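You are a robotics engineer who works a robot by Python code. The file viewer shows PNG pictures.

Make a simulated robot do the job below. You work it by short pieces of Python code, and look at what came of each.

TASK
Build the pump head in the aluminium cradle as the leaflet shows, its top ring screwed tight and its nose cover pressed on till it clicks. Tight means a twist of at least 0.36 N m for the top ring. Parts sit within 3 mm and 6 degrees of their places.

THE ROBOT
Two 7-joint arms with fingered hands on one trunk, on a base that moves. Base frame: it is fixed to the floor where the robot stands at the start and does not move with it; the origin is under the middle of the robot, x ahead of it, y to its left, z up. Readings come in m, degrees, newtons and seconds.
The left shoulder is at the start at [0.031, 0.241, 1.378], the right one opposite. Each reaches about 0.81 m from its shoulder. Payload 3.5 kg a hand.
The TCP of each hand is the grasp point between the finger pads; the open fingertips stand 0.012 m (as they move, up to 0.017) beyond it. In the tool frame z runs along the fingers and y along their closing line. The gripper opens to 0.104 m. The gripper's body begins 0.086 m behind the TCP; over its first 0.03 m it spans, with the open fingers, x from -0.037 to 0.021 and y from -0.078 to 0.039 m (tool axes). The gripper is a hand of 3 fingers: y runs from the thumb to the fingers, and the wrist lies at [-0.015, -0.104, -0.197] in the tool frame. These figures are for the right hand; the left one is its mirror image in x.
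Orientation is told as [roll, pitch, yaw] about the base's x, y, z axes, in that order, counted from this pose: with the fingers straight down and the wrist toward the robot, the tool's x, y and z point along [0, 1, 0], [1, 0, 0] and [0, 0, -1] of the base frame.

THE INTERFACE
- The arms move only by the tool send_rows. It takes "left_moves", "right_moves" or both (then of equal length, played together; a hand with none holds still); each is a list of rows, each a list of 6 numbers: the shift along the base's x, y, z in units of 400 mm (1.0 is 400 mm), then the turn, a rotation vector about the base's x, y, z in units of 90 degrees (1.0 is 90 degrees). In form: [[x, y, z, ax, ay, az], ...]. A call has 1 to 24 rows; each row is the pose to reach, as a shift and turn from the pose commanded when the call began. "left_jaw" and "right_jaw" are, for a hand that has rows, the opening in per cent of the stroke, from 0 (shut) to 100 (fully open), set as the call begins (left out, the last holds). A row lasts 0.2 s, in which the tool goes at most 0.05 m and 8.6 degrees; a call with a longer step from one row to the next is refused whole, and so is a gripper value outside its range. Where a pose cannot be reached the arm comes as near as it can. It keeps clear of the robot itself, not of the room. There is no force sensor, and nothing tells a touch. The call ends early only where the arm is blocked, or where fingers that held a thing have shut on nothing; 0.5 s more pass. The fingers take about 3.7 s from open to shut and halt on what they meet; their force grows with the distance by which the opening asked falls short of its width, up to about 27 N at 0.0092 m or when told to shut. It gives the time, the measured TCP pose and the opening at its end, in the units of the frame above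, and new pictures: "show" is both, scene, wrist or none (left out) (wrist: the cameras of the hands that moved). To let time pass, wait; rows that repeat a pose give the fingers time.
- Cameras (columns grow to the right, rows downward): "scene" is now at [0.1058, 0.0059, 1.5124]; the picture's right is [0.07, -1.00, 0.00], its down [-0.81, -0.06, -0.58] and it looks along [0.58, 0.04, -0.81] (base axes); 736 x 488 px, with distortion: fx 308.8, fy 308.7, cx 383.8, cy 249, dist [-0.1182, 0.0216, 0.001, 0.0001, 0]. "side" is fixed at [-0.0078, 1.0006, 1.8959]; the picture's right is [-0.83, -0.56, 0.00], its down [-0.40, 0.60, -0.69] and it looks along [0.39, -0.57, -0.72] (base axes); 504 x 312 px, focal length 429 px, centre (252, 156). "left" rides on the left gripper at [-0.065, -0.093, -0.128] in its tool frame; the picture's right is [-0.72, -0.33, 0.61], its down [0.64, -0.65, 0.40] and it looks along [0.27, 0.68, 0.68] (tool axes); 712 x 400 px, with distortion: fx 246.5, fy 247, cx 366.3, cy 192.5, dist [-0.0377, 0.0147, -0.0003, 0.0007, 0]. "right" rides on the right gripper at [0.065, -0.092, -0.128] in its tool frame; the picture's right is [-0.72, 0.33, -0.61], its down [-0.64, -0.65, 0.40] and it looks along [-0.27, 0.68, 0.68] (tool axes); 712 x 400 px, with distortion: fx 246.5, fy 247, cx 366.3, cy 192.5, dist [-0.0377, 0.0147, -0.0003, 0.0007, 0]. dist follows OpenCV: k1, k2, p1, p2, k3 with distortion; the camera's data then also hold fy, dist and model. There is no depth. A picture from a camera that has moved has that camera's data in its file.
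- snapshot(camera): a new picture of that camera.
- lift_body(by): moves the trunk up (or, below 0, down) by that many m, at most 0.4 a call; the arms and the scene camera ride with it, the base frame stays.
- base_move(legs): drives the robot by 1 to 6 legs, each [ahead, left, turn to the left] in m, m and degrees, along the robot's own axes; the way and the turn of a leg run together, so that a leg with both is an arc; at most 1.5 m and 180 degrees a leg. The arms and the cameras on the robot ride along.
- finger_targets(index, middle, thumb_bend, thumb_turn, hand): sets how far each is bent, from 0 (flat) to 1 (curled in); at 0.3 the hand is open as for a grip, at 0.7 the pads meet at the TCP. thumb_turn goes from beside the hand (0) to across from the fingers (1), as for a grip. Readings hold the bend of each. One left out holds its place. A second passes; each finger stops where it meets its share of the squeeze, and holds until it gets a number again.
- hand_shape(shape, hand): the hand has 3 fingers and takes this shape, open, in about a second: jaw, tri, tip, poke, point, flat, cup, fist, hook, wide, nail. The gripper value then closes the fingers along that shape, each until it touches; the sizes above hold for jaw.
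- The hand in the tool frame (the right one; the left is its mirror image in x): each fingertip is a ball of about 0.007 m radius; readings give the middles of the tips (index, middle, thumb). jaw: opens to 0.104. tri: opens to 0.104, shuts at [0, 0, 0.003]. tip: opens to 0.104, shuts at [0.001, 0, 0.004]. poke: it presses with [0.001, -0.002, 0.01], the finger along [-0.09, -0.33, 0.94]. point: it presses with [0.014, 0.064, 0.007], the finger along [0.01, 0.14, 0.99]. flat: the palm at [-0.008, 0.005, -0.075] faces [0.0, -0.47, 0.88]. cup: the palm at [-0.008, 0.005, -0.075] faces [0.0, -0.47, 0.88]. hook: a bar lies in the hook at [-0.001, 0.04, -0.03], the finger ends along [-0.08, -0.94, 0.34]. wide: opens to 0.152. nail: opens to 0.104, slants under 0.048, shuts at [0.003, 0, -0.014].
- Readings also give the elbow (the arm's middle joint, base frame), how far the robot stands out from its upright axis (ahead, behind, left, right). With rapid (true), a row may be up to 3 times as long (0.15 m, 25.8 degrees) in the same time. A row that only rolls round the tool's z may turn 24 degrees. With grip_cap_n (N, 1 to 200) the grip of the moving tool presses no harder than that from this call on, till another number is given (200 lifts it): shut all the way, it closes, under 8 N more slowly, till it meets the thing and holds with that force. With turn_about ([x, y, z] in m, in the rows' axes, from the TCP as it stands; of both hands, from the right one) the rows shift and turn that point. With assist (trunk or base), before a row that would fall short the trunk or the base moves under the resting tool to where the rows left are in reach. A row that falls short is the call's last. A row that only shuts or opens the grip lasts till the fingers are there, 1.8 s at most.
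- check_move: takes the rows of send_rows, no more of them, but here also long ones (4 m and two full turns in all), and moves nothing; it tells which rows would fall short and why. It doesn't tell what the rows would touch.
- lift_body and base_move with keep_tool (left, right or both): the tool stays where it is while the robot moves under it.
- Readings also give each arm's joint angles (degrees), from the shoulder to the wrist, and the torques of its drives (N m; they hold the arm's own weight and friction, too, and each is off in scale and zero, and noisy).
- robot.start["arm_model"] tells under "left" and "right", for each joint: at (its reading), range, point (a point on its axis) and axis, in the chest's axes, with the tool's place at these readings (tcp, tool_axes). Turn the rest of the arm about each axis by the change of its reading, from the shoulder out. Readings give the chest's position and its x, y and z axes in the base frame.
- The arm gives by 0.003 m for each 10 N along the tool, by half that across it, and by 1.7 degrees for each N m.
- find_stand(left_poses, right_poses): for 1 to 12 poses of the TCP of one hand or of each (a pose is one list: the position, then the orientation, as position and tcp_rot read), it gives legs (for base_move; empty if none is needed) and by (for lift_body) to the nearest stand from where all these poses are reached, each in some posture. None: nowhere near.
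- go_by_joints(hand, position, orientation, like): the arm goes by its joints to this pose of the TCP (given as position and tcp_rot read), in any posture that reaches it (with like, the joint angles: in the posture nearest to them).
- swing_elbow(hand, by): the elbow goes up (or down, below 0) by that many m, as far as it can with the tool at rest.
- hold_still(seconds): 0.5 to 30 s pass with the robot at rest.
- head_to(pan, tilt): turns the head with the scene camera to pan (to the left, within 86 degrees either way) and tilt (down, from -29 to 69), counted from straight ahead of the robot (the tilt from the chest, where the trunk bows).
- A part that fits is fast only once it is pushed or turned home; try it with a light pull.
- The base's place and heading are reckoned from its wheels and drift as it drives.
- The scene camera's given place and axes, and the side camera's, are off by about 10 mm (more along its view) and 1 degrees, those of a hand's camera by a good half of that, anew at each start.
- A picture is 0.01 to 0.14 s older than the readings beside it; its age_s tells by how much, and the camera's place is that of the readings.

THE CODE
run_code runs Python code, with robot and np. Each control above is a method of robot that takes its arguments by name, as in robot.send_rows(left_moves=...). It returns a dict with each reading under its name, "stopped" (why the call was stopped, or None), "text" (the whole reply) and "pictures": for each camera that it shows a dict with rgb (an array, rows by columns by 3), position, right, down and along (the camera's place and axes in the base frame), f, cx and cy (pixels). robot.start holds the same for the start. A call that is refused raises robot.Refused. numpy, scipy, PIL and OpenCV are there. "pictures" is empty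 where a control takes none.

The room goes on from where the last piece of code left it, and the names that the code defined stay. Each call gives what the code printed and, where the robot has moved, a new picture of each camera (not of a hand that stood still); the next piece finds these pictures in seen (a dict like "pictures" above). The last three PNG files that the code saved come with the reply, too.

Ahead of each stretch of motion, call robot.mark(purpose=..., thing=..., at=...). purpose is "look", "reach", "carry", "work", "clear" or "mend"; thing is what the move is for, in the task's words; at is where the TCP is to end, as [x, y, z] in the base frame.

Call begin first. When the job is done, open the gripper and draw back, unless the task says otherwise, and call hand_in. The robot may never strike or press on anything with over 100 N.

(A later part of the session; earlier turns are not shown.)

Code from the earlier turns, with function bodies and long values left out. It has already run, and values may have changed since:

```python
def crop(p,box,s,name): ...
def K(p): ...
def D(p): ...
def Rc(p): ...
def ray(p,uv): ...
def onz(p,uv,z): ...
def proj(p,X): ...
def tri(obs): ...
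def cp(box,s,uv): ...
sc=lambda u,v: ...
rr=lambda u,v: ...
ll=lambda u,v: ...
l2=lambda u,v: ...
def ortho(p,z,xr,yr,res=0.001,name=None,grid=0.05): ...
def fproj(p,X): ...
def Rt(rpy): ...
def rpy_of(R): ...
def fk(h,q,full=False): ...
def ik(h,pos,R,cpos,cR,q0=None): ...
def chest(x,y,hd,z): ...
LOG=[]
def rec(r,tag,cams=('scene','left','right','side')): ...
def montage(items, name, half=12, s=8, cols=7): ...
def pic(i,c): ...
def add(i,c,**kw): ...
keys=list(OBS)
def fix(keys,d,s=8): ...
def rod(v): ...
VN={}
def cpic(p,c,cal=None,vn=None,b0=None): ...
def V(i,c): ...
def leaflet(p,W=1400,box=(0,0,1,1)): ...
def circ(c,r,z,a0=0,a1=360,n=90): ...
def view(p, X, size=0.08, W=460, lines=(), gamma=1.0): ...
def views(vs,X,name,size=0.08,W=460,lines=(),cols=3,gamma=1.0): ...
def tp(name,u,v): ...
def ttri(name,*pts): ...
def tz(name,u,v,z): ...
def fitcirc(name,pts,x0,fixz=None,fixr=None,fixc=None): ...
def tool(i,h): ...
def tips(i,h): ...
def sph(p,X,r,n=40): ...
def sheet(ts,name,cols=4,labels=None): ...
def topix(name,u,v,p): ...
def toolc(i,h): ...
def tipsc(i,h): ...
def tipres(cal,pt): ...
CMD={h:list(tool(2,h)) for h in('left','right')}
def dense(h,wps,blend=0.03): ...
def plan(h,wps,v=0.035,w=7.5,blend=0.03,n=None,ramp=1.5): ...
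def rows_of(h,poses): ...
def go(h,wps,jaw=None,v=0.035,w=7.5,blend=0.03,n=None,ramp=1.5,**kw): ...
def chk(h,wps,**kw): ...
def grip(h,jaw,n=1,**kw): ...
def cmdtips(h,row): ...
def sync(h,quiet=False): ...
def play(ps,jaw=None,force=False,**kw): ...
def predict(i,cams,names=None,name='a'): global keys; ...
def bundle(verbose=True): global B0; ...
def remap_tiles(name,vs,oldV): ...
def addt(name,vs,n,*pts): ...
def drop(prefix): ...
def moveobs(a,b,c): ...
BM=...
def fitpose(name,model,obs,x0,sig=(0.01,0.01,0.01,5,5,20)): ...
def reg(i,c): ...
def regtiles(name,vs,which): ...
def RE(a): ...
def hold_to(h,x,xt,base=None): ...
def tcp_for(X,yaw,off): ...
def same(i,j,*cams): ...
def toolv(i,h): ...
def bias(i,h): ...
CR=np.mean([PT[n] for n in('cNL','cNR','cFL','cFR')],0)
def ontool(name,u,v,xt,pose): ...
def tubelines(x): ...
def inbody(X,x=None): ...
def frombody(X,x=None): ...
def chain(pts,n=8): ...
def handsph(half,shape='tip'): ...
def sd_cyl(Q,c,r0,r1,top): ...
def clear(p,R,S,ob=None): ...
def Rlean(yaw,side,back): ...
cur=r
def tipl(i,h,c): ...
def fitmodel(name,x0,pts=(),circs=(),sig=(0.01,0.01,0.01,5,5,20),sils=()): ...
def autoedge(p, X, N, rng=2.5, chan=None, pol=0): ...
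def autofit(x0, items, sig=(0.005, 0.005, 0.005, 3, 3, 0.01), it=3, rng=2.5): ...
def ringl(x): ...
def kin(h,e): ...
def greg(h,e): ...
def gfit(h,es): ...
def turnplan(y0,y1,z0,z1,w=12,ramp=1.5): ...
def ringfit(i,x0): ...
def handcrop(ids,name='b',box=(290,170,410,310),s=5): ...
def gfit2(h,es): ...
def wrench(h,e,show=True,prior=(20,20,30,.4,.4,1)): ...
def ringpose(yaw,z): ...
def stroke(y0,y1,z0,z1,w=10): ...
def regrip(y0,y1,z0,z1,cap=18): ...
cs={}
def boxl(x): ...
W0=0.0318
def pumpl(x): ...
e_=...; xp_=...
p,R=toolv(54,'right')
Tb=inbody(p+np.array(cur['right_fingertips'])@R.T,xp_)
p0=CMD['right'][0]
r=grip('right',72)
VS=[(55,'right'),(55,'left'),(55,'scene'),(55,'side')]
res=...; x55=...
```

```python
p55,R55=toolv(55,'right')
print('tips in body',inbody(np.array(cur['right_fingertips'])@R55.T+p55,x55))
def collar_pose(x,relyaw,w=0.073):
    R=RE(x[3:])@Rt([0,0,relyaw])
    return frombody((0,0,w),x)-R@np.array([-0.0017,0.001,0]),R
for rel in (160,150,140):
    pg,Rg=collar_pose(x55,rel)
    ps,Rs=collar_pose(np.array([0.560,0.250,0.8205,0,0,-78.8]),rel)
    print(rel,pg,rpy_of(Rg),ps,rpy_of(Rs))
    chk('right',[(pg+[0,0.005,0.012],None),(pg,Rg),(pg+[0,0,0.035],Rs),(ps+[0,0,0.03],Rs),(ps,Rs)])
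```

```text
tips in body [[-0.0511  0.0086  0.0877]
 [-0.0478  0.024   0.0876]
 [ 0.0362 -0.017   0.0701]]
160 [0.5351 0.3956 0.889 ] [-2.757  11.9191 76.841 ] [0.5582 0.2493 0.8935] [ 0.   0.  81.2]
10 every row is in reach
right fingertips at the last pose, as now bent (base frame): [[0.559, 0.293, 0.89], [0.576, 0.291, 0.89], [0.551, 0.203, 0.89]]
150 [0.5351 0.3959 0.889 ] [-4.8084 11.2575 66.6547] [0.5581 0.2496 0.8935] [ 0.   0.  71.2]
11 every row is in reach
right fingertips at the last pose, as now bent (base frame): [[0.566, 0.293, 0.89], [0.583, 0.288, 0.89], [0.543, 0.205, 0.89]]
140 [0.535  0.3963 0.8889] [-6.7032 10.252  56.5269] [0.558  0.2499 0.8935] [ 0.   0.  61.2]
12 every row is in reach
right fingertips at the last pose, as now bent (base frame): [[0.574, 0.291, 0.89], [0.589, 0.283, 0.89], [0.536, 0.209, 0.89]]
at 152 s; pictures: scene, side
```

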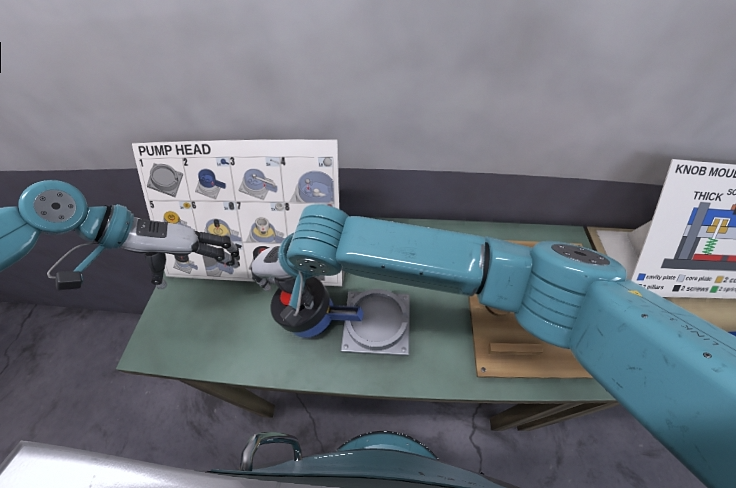

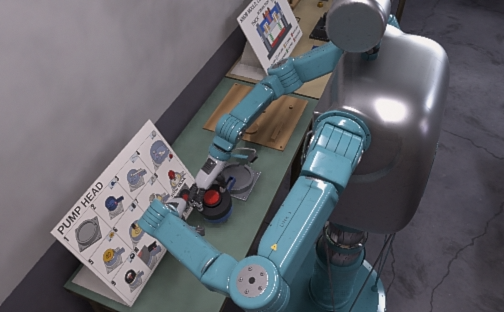

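```python
pg,Rg=collar_pose(x55,160,0.0755)
pg=pg-np.array([0.001,-0.0004,-0.001])
robot.mark(purpose='mend',thing='pump head (regrip by its top ring to put it back in the cradle)',at=[float(v) for v in pg])
p0=CMD['right'][0].copy()
ps=plan('right',[(p0+[0,0,0.008],None),(pg,Rg)],v=0.008,w=4,blend=0.003)
for p,R in ps: print(inbody(np.array(cur['right_fingertips'])@R.T+p,x55)[2])
r=play({'right':ps})
e=rec(r,'square to collar'); i=len(LOG)-1
same(i,54,'scene','left','side'); VN[(i,'right')]=VN[(55,'right')]
wrench('right',r)
VS=[(i,'right'),(i,'left'),(i,'scene'),(i,'side')]
views(VS,frombody((0.02,0,0.03),x55),'a',size=0.11,W=700,cols=2,lines=pumpl(x55))
predict(-1,['right'],['cFL','cNL','lBR','lBL'],name='b')
```

```text
[ 0.0354 -0.0175  0.0702]
[ 0.0376 -0.0178  0.0752]
[ 0.0405 -0.0182  0.0753]
[ 0.0432 -0.0187  0.0749]
[ 0.0458 -0.0191  0.0746]
[ 0.0467 -0.0192  0.0745]
right t 153.9 n 6 [0.534, 0.3952, 0.8934] [-2.8, 11.3, 77.1] err [-0.1 -1.3  0.9  0.6 -0.2  0.3] w 0.0768 
   tips [[0.0049, 0.043, 0.004], [-0.0107, 0.0451, 0.0038], [0.001, -0.0449, 0.0026]] 
   q [67.3, -11.3, -89.8, 71.9, 52.0, -63.4, 18.8] tq [7.81, -5.76, 3.85, 2.64, -0.19, 0.54, 0.08]
STOP None ["right joints allow a turn about the tool's z of: [50.0, -40.0]"]
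hand exerts F [-0.4  1.7 -1. ] M [-0.26 -0.07 -0.02] +- [0.76 1.4  0.79 0.28 0.17 0.07] res [-0.31 -0.67 -0.24 -0.07  0.02  0.04 -0.01]
at 154 s; pictures: scene, right, side, a.png, b.png
```

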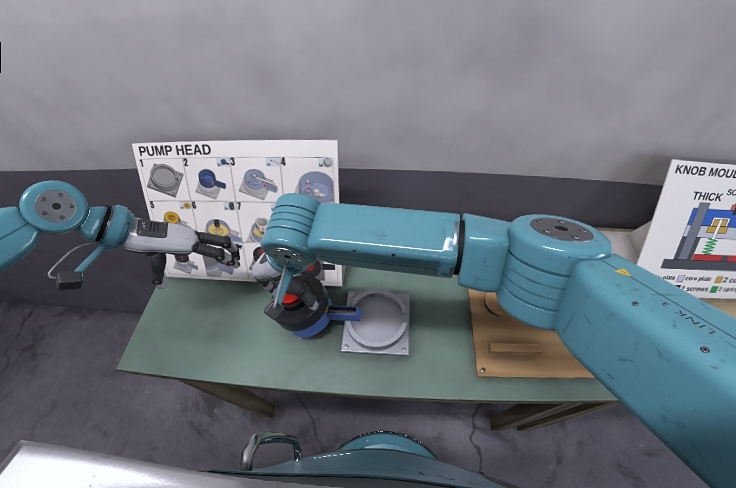

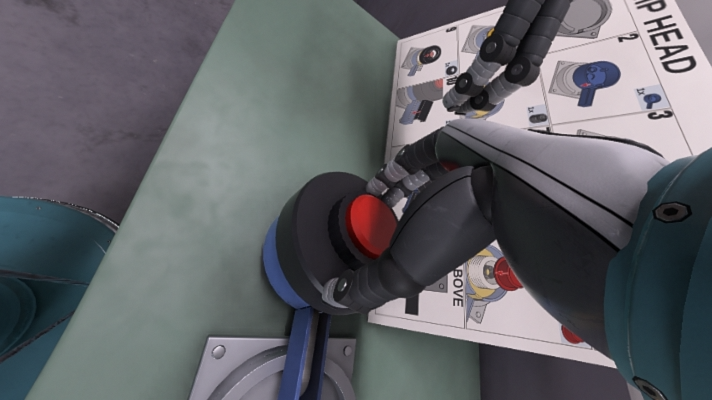

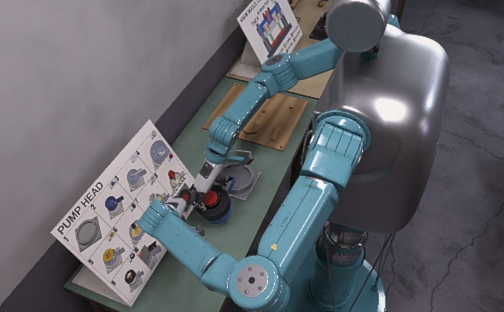

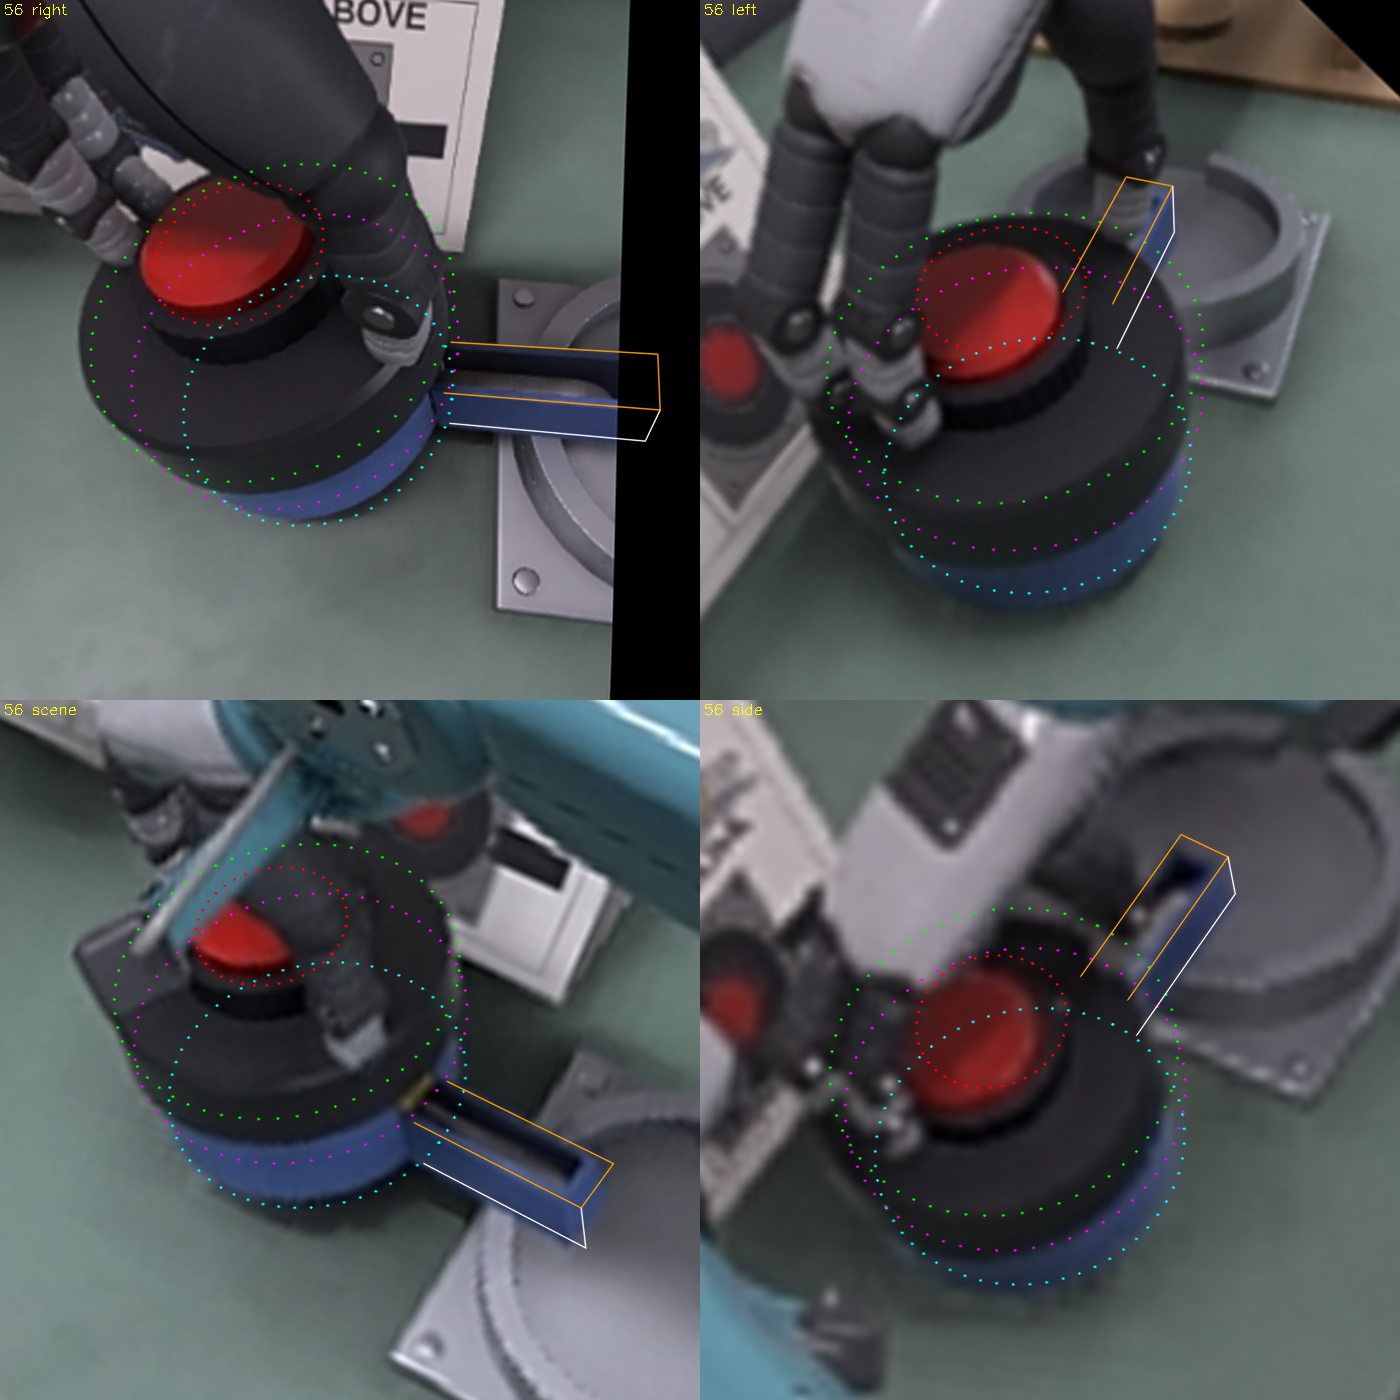

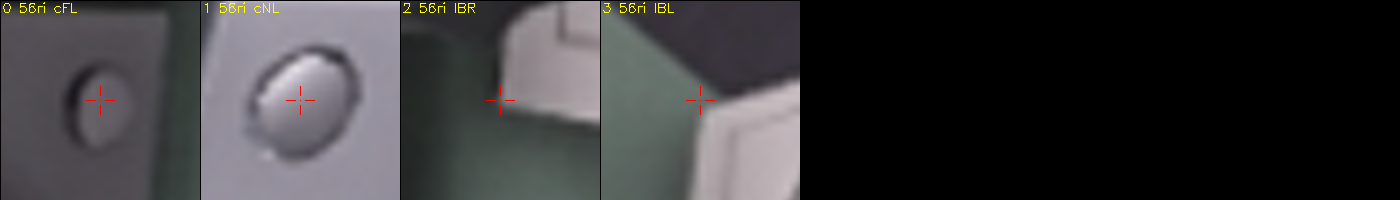

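```python
fix(keys,{0:(4,6),1:(5,4),2:(0,6),3:(8,6)})
reg(56,'right'); bias(56,'right')
predict(-1,['left','scene'],['cFL','cNL','cNR','cFR','lBR','lBL','bNL'],name='b')
views(VS,frombody((0.02,0,0.03),x55),'a',size=0.11,W=700,cols=2,gamma=0.7)
```

```text
reg 56 right [-0.5  0.3 -0.2] [-0.02 -0.02  0.02] [-0.2 -0.  -0.  -0.1  0.3  0.  -0.1  0. ]
seen-cmd right [ 0.36 -2.04 -0.36  0.67 -0.07  0.17]
at 154 s; pictures: b.png, a.png
```

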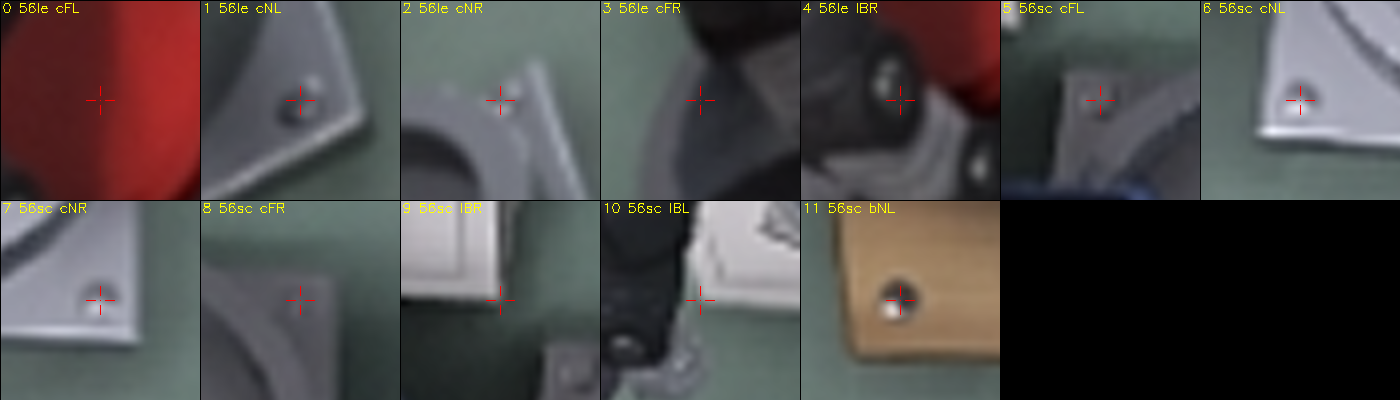

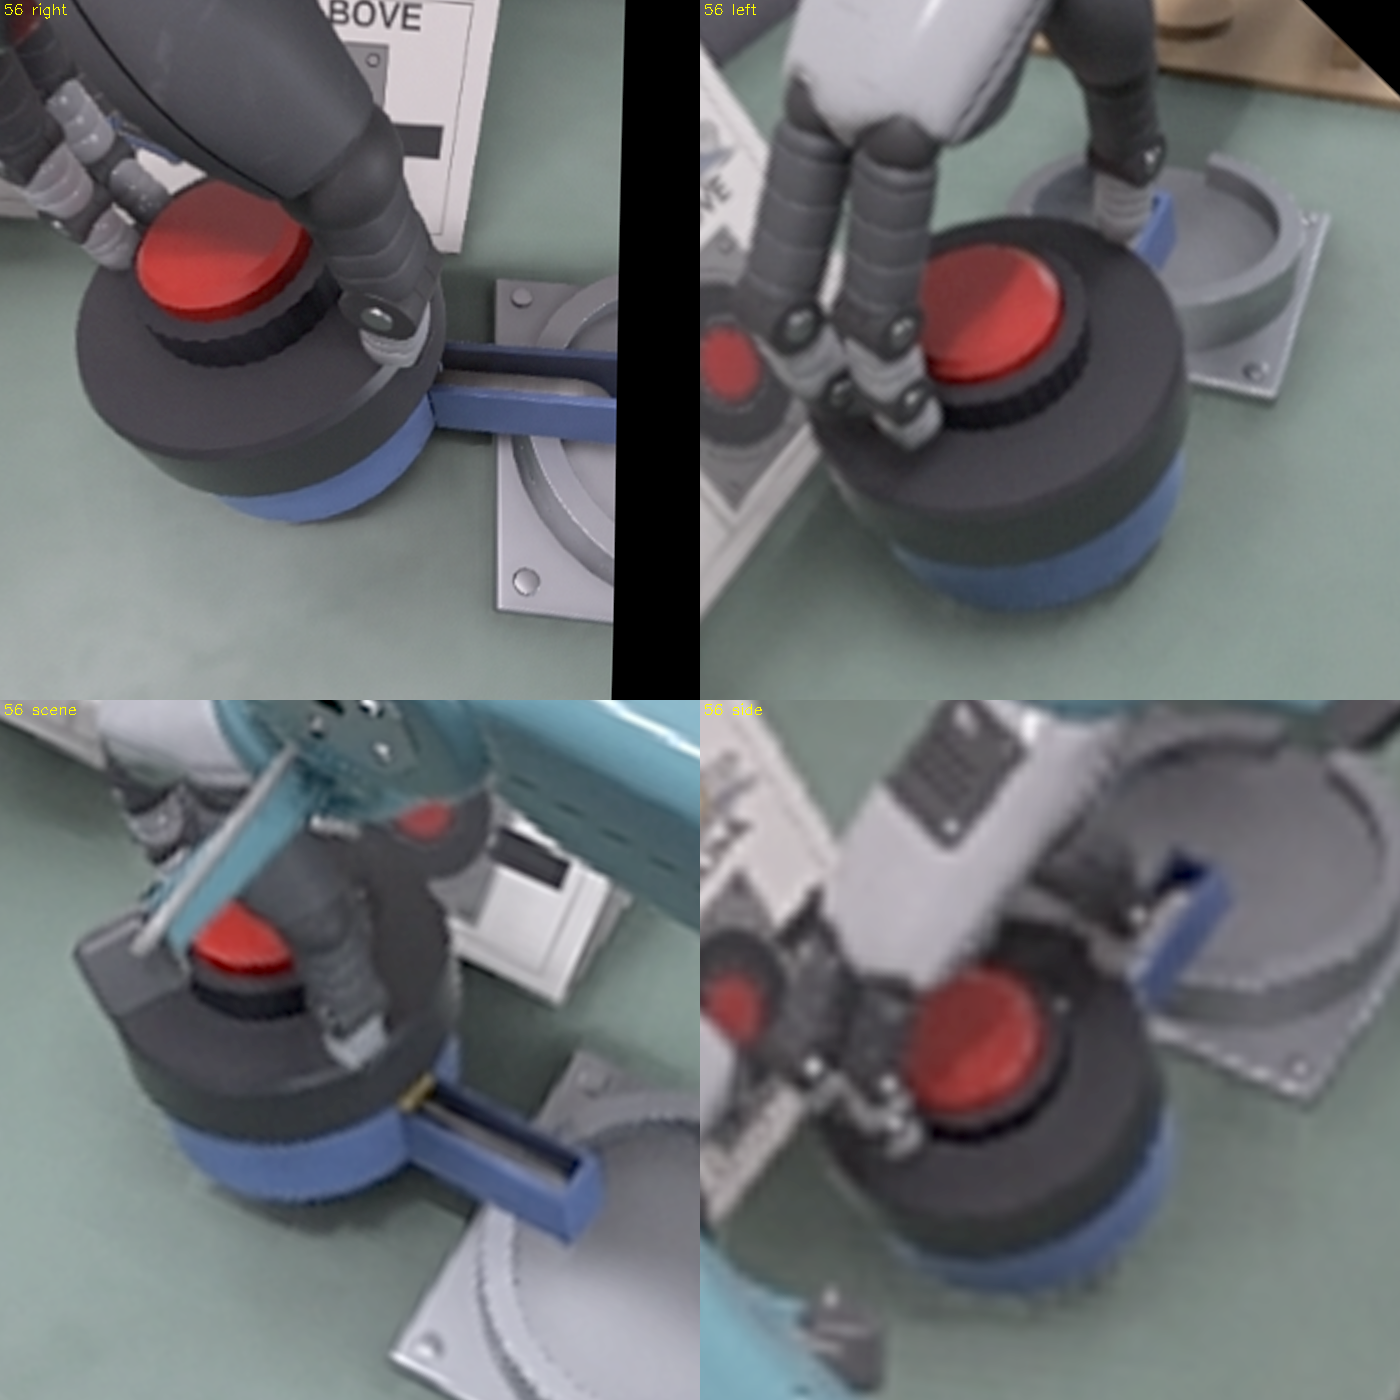

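```python
fix(keys,{0:None,1:(2,2),2:(6,-2),3:None,4:None,10:None})
regtiles('a',VS,[(56,'left'),(56,'scene')])
x56,res=fitmodel('a',x55,
  pts=[(BM['nn'],[(575,1197)]),(BM['nf'],[(603,1155)]),(BM['nb'],[(572,1243)]),((0.049,-0.009,0),[(436,426),(410,1157)])],
  circs=[(0.0498,0,[(290,521),(225,502),(380,492),(1030,608),(920,570),(1130,565),(300,1200),(210,1172)]),(0.0537,W0,[(250,497),(140,460),(370,455),(1000,567),(1130,513),(280,1144),(190,1128)]),(0.054,W0+0.0242,[(78,340),(1186,380),(1164,1100)]),(0.023,0.0796,[(137,262),(200,307),(1060,300),(990,367),(1000,245)])])
print(x56,res)
items=[((56,'right'),0.0498,0,170,260,0),((56,'right'),0.0537,W0,170,260,0),((56,'left'),0.0498,0,80,170,0),((56,'left'),0.0537,W0,80,180,0),((56,'scene'),0.0498,0,170,260,0),((56,'scene'),0.0537,W0,170,260,0)]
try:
    xa,ra=autofit(x56,items); print(xa,ra)
except Exception as ex: print(ex)
p56,R56=toolv(56,'right')
print('tips in body',inbody(np.array(cur['right_fingertips'])@R56.T+p56,x56), inbody(p56,x56))
views(VS,frombody((0.02,0,0.03),x55),'a',size=0.11,W=700,cols=2,gamma=0.7,lines=pumpl(x56))
```

```text
reg 56 left [ 0.1 -0.2  0.1] [-0.04 -0.05 -0.07] [ 0.2 -0.2 -0.3  0.2]
reg 56 scene [ 0.1 -0.  -0. ] [ 0.01  0.01 -0.01] [ 0.  0.  0. -0.  0. -0. -0.  0.  0.  0. -0. -0.]
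[  0.5366   0.3841   0.8159  -4.2867 -13.8951 -83.3234] [-0.4 -1.2  0.2  0.6 -0.7 -0.6  0.6 -2.  -0.5  2.3 -0.7  0.3 -1.  -1.5 -1.1  1.2  0.8  3.8  0.7 -0.8 -0.8  0.5 -1.7 -1.8 -1.1 -1.  -0.8 -0.1 -0.4 -0.6  0.7
 -0.1 -0.8  1.4 -0.4 -0.4  0.2 -0.1]
[  0.5368   0.3839   0.8147  -5.5141 -14.3904 -83.3234] [(14, -0.04, 0.27), (15, 0.26, 0.21), (14, 0.66, 0.9), (16, -0.21, 0.4), (15, 0.05, 0.41), (15, -0.21, 0.4)]
tips in body [[-0.0343  0.003   0.0745]
 [-0.0312  0.0184  0.0754]
 [ 0.0499 -0.0221  0.071 ]] [ 0.008  -0.0066  0.0762]
at 154 s; pictures: a.png
```

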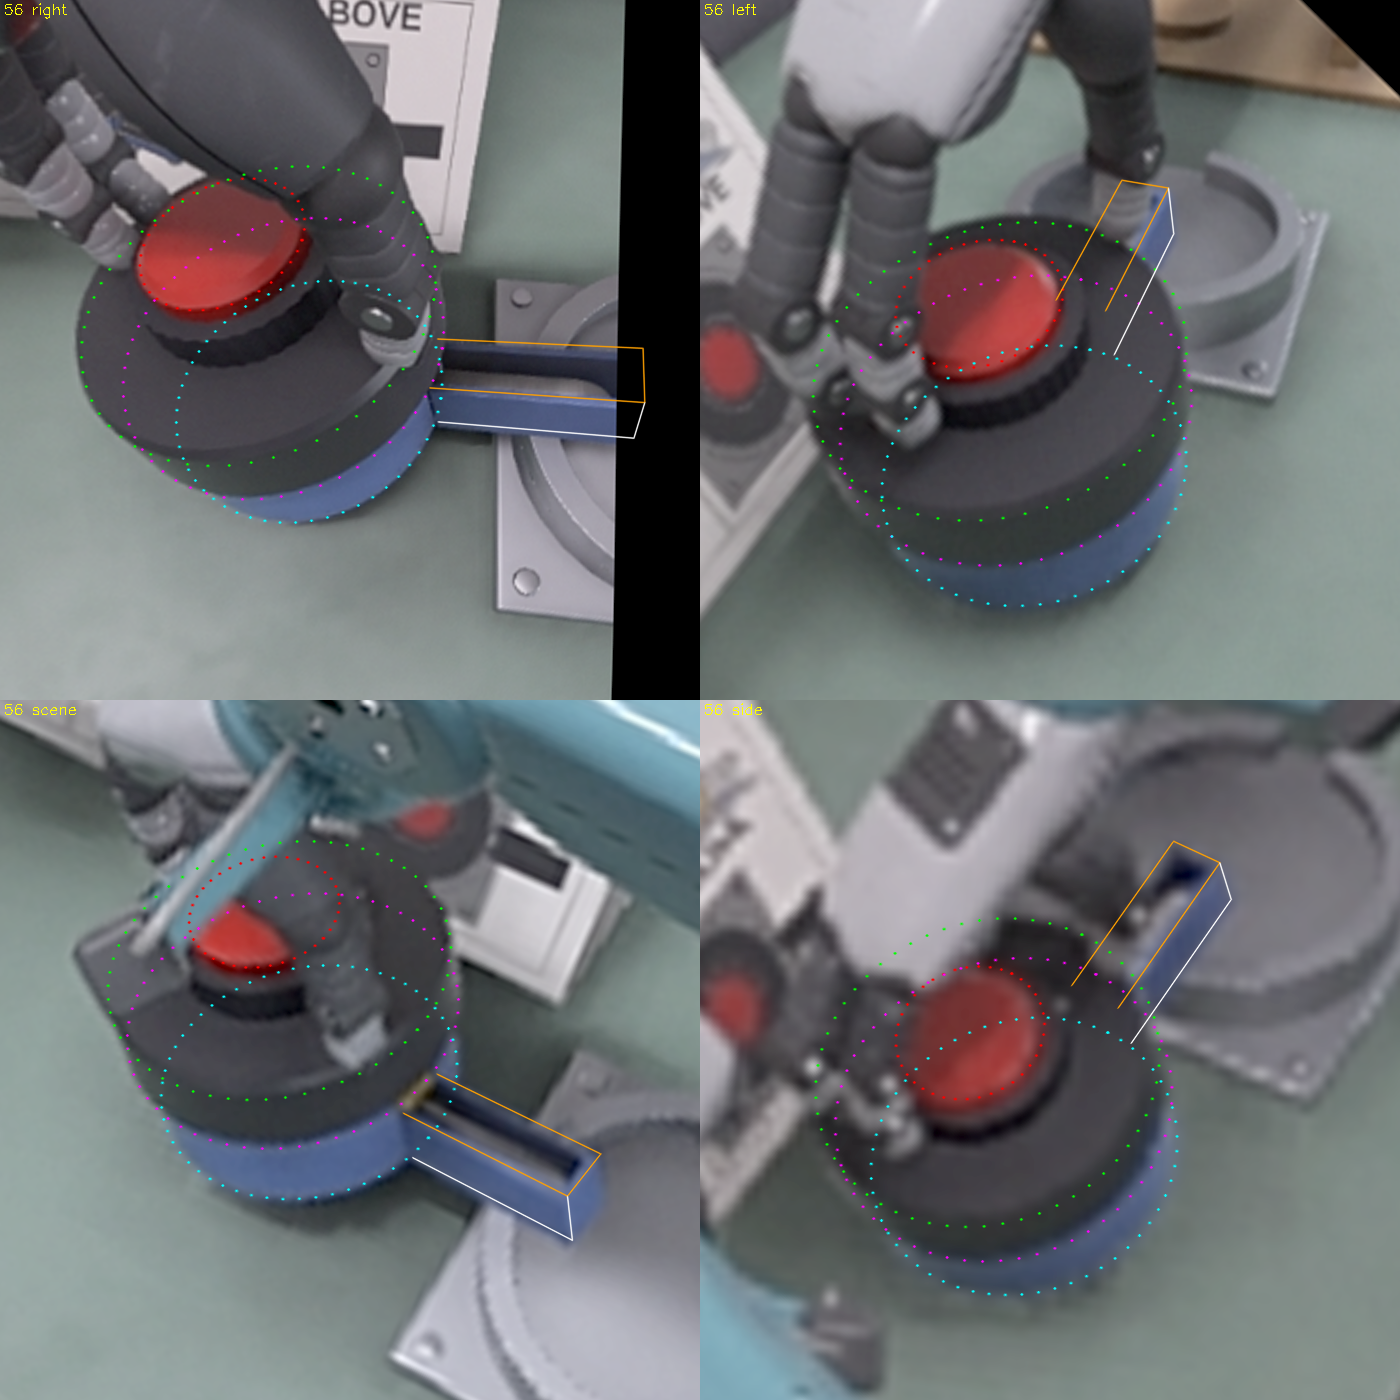

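```python
x56=np.array([0.5367,0.3840,0.8155,-4.6,-14.0,-83.6])
pg,Rg=collar_pose(x56,160,0.074)
pg=pg-np.array([0.0005,-0.001,-0.0005])
robot.mark(purpose='mend',thing='pump head (regrip by its top ring to put it back in the cradle)',at=[float(v) for v in pg])
r=go('right',[(pg,Rg)],n=3)
e=rec(r,'centred on collar'); i=len(LOG)-1
same(i,56,'scene','left','side','right')
wrench('right',r); bias(i,'right')
VS=[(i,'right'),(i,'left'),(i,'scene'),(i,'side')]
views(VS,frombody((0.02,0,0.03),x55),'a',size=0.11,W=700,cols=2,lines=pumpl(x56),gamma=0.7)
p_,R_=toolv(i,'right')
print('tips in body',inbody(np.array(cur['right_fingertips'])@R_.T+p_,x56), inbody(p_,x56))
```

```text
right t 155.0 n 3 [0.5379, 0.4036, 0.8885] [-0.6, 14.2, 75.8] err [-0.3  0.7  0.7  0.5 -0.2  0. ] w 0.0753 
   tips [[0.0049, 0.043, 0.004], [-0.011, 0.0439, 0.004], [-0.0003, -0.0442, 0.0029]] 
   q [67.1, -14.9, -88.5, 63.9, 55.7, -64.0, 15.4] tq [7.56, -5.24, 3.56, 2.96, -0.2, 0.55, 0.13]
STOP None ["right joints allow a turn about the tool's z of: [40.0, -30.0]"]
hand exerts F [-1.  -0.1 -1.2] M [ 0.19 -0.25 -0.11] +- [0.79 1.44 0.81 0.29 0.18 0.07] res [-0.81  0.02 -0.24  0.27 -0.06  0.08  0.05]
seen-cmd right [-0.5  -2.15  0.5   0.63 -0.12  0.  ]
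tips in body [[-0.0405  0.007   0.0711]
 [-0.0359  0.0222  0.0711]
 [ 0.0432 -0.0179  0.0712]] [ 0.0016 -0.0031  0.0746]
at 155 s; pictures: scene, right, side, a.png
```

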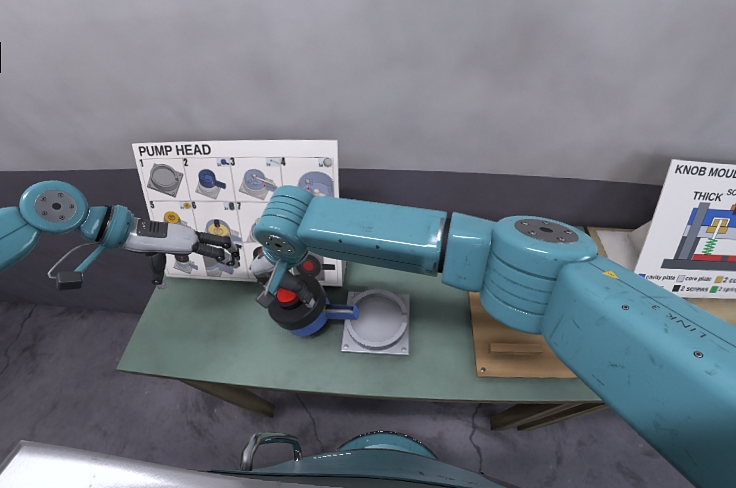

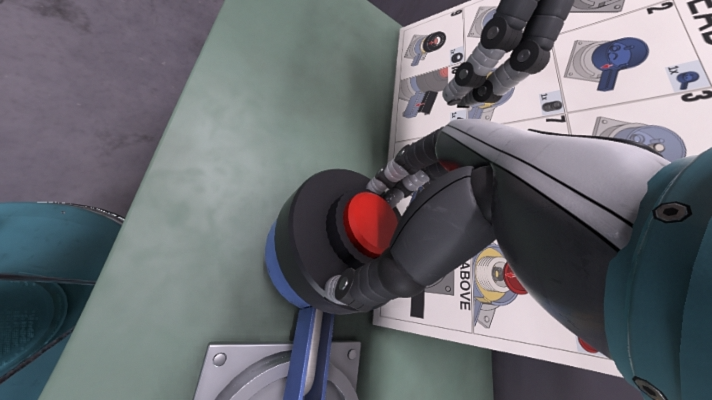

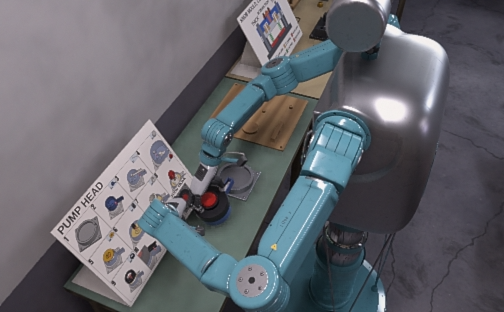

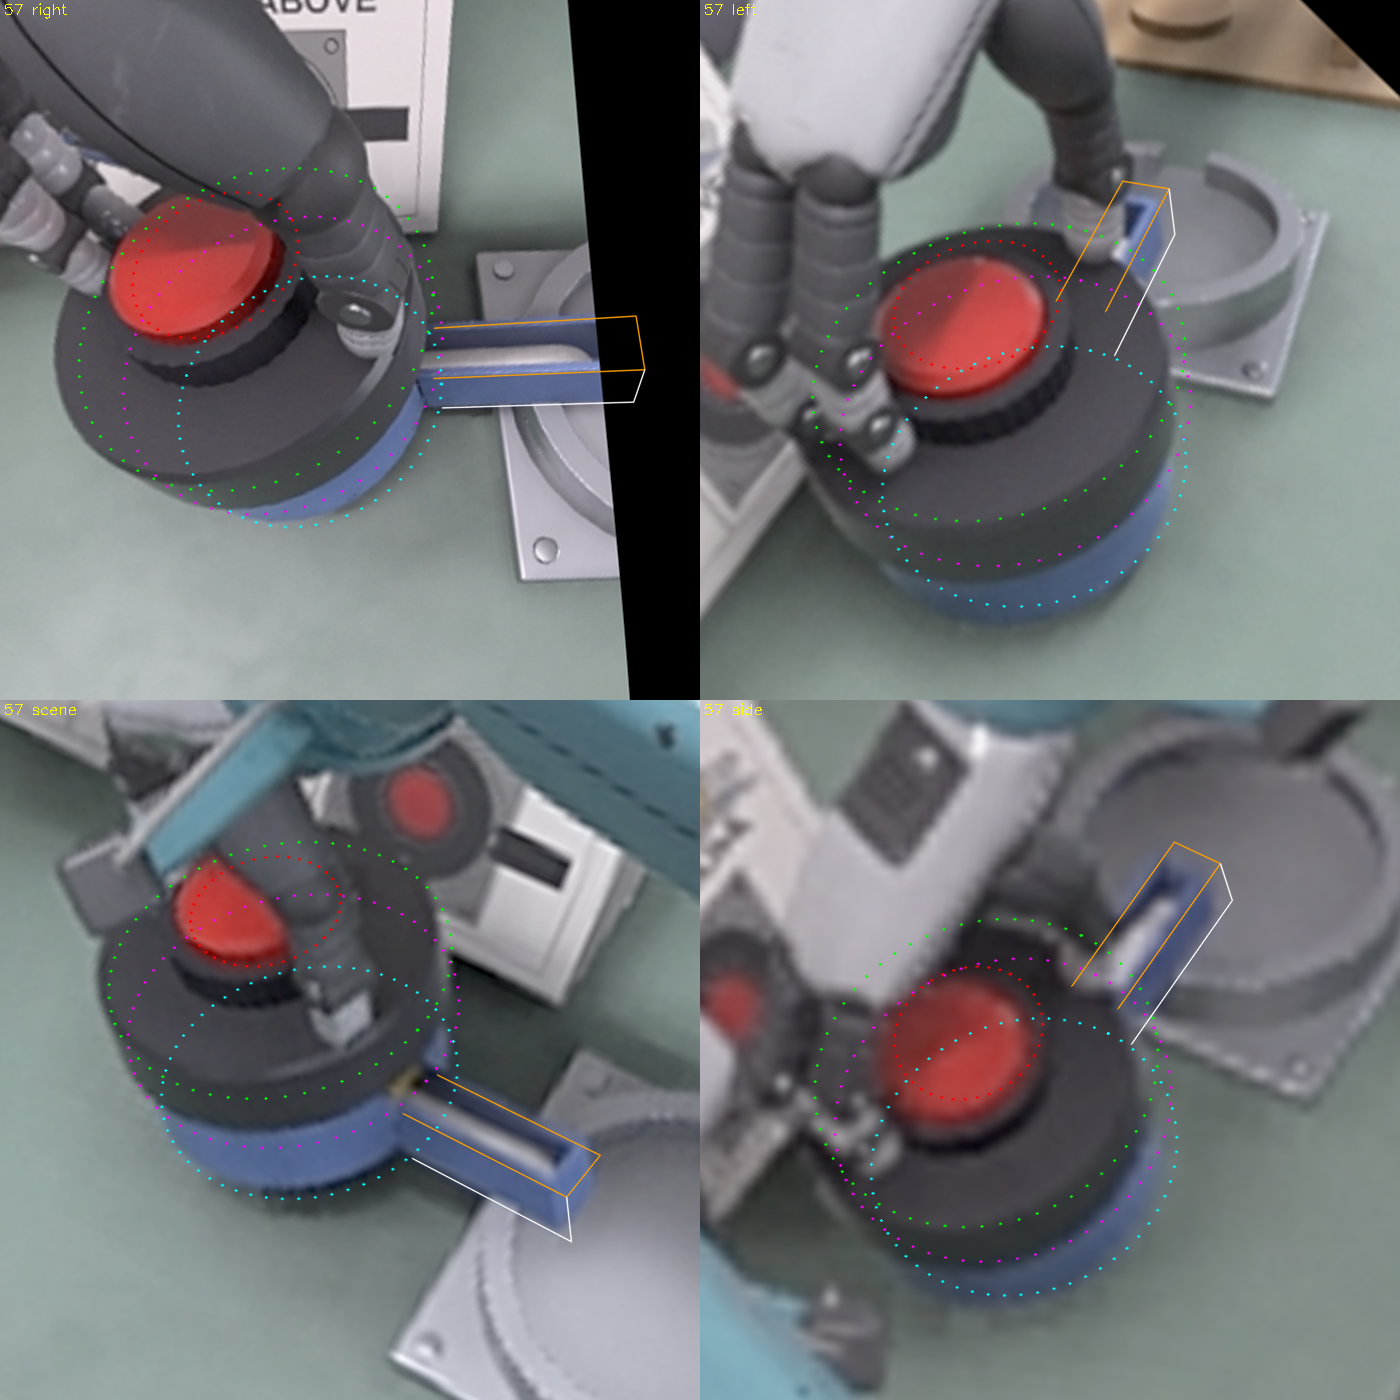

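```python
x57,res=fitmodel('a',x56,
  pts=[(BM['nn'],[(562,1184)]),(BM['nf'],[(592,1143)]),(BM['nb'],[(563,1231)]),((0.049,-0.009,0),[(422,407),(400,1140)])],
  circs=[(0.0498,0,[(280,521),(370,487),(1015,622),(910,587),(1130,565),(290,1190),(200,1160)]),(0.0537,W0,[(240,509),(350,462),(980,586),(1120,525),(270,1132),(180,1118)]),(0.054,W0+0.0242,[(55,360),(1170,390),(97,975)]),(0.023,0.0796,[(109,285),(170,333),(1044,310),(965,385),(980,258),(174,910)])])
print(x57,res)
items=[((57,'right'),0.0498,0,180,260,0),((57,'right'),0.0537,W0,180,260,0),((57,'left'),0.0498,0,80,170,0),((57,'left'),0.0537,W0,80,180,0),((57,'scene'),0.0498,0,170,260,0),((57,'scene'),0.0537,W0,170,260,0)]
xa,ra=autofit(x57,items); print(xa,ra)
tb=inbody(np.array(cur['right_fingertips'])@R_.T+p_,x57)
print('tips in body',tb,np.hypot(tb[:,0],tb[:,1]), inbody(p_,x57))
print(frombody([(-0.05,0,0),(0.05,0,0),(0.11,0,0)],x57))
views(VS,frombody((0.02,0,0.03),x55),'a',size=0.11,W=700,cols=2,gamma=0.7,lines=pumpl(x57))
predict(-1,['right'],['cFL','cNL','lBR','lBL'],name='b')
```

```text
[  0.5377   0.3899   0.8141  -4.6416 -14.1678 -83.0526] [-0.   0.5  0.2 -1.1 -1.   1.5 -2.2  0.3 -1.   0.9 -0.7 -1.1 -0.4  2.5  0.6  0.3  1.  -0.  -0.4  0.5 -1.4  1.2 -2.1 -0.7 -1.  -1.7  0.  -0.7 -1.8  0.6 -0.6
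 -0.4  1.7 -0.2  0.4 -1.2 -0.2]
[  0.5372   0.3895   0.813   -6.5099 -14.4043 -83.0526] [(13, 0.1, 0.3), (12, 0.86, 0.18), (12, 0.72, 0.66), (16, -0.03, 0.29), (15, -0.32, 0.52), (15, -0.39, 0.37)]
tips in body [[-0.0343  0.0057  0.0711]
 [-0.0295  0.021   0.071 ]
 [ 0.0492 -0.0199  0.0709]] [0.0348 0.0362 0.0531] [ 0.0078 -0.0047  0.0744]
[[0.5319 0.438  0.8019]
 [0.5436 0.3418 0.8263]
 [0.5506 0.2841 0.841 ]]
at 155 s; pictures: a.png, b.png
```

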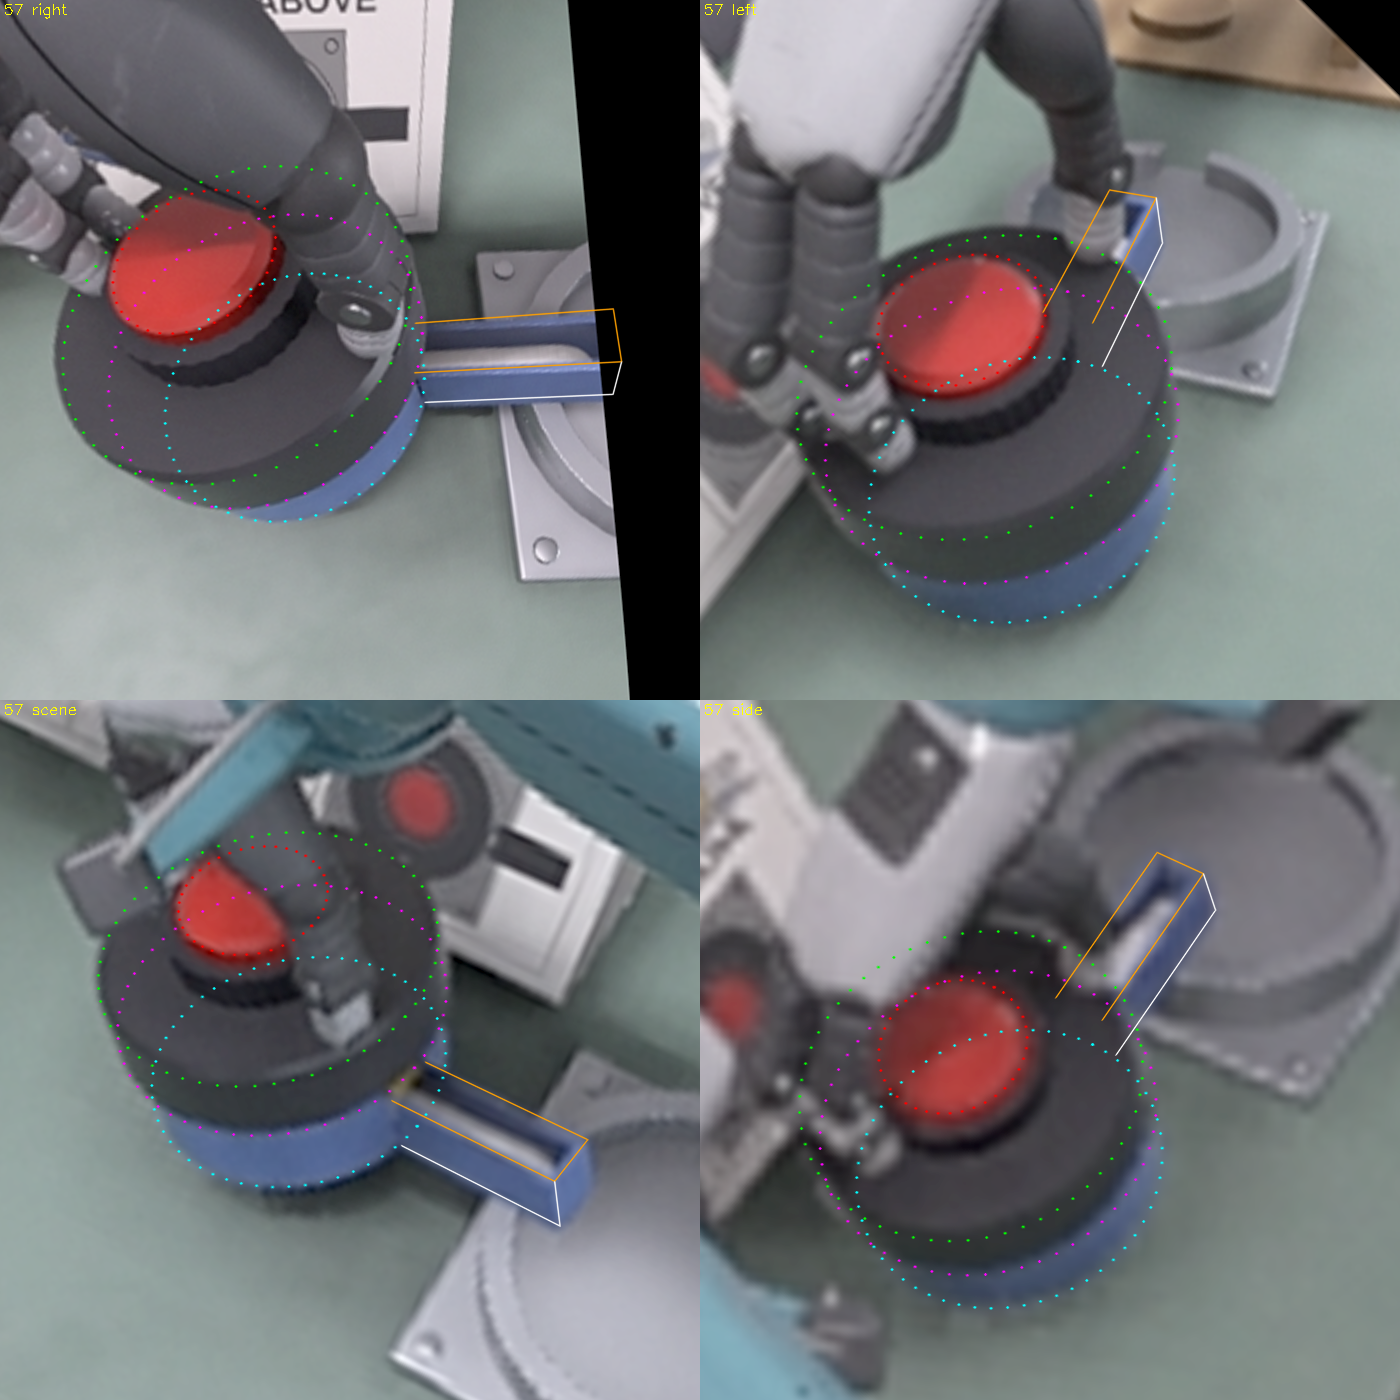

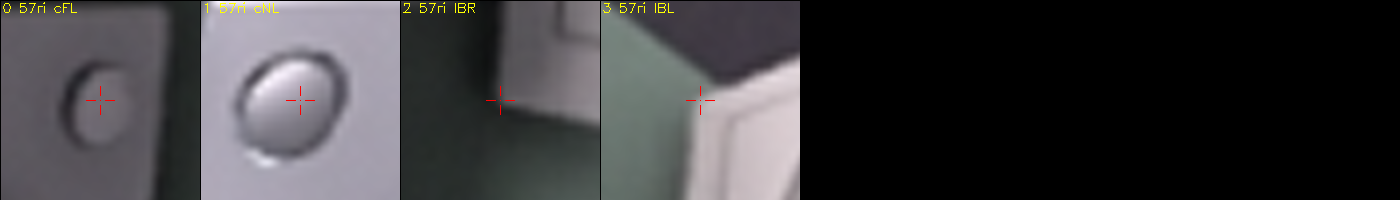

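```python
p,R=CMD['right']
pg=p+R@np.array([0,0.002,0.0015])
robot.mark(purpose='mend',thing='pump head (grip by its top ring)',at=[float(v) for v in pg])
r=go('right',[(pg,None)],jaw=30,n=1,grip_cap_n=20)
e=rec(r,'collar gripped again'); i=len(LOG)-1
same(i,56,'scene','left','side','right')
wrench('right',r); bias(i,'right')
VS=[(i,'right'),(i,'left'),(i,'scene'),(i,'side')]
views(VS,frombody((0.02,0,0.03),x55),'a',size=0.11,W=700,cols=2,lines=pumpl(x56),gamma=0.7)
p_,R_=toolv(i,'right')
print('tips in body',inbody(np.array(cur['right_fingertips'])@R_.T+p_,x56), inbody(p_,x56))
predict(-1,['right'],['cFL','cNL','lBR','lBL'],name='b')
```

```text
right t 155.8 n 1 [0.539, 0.4046, 0.8858] [-0.6, 14.3, 75.8] err [ 0.4  0.2 -0.   0.4 -0.1  0. ] w 0.0563 
   tips [[0.0061, 0.0354, 0.0033], [-0.0104, 0.0338, 0.0044], [-0.0004, -0.0355, 0.0043]] 
   q [67.0, -15.4, -88.5, 63.0, 55.9, -63.9, 15.0] tq [7.5, -5.63, 3.33, 2.24, -0.08, 0.37, 0.0]
STOP None ["right joints allow a turn about the tool's z of: [40.0, -30.0]"]
hand exerts F [ 0.3  1.6 -2.3] M [-0.33  0.11  0.11] +- [0.8  1.45 0.81 0.29 0.19 0.07] res [-0.88 -0.22 -0.48 -0.52  0.04 -0.12 -0.08]
seen-cmd right [ 1.31 -2.08  0.12  0.51 -0.09 -0.01]
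tips in body [[-0.0356  0.0058  0.0699]
 [-0.0285  0.0207  0.0688]
 [ 0.0332 -0.0124  0.0683]] [-0.0002 -0.0006  0.0729]
at 156 s; pictures: scene, right, side, a.png, b.png
```

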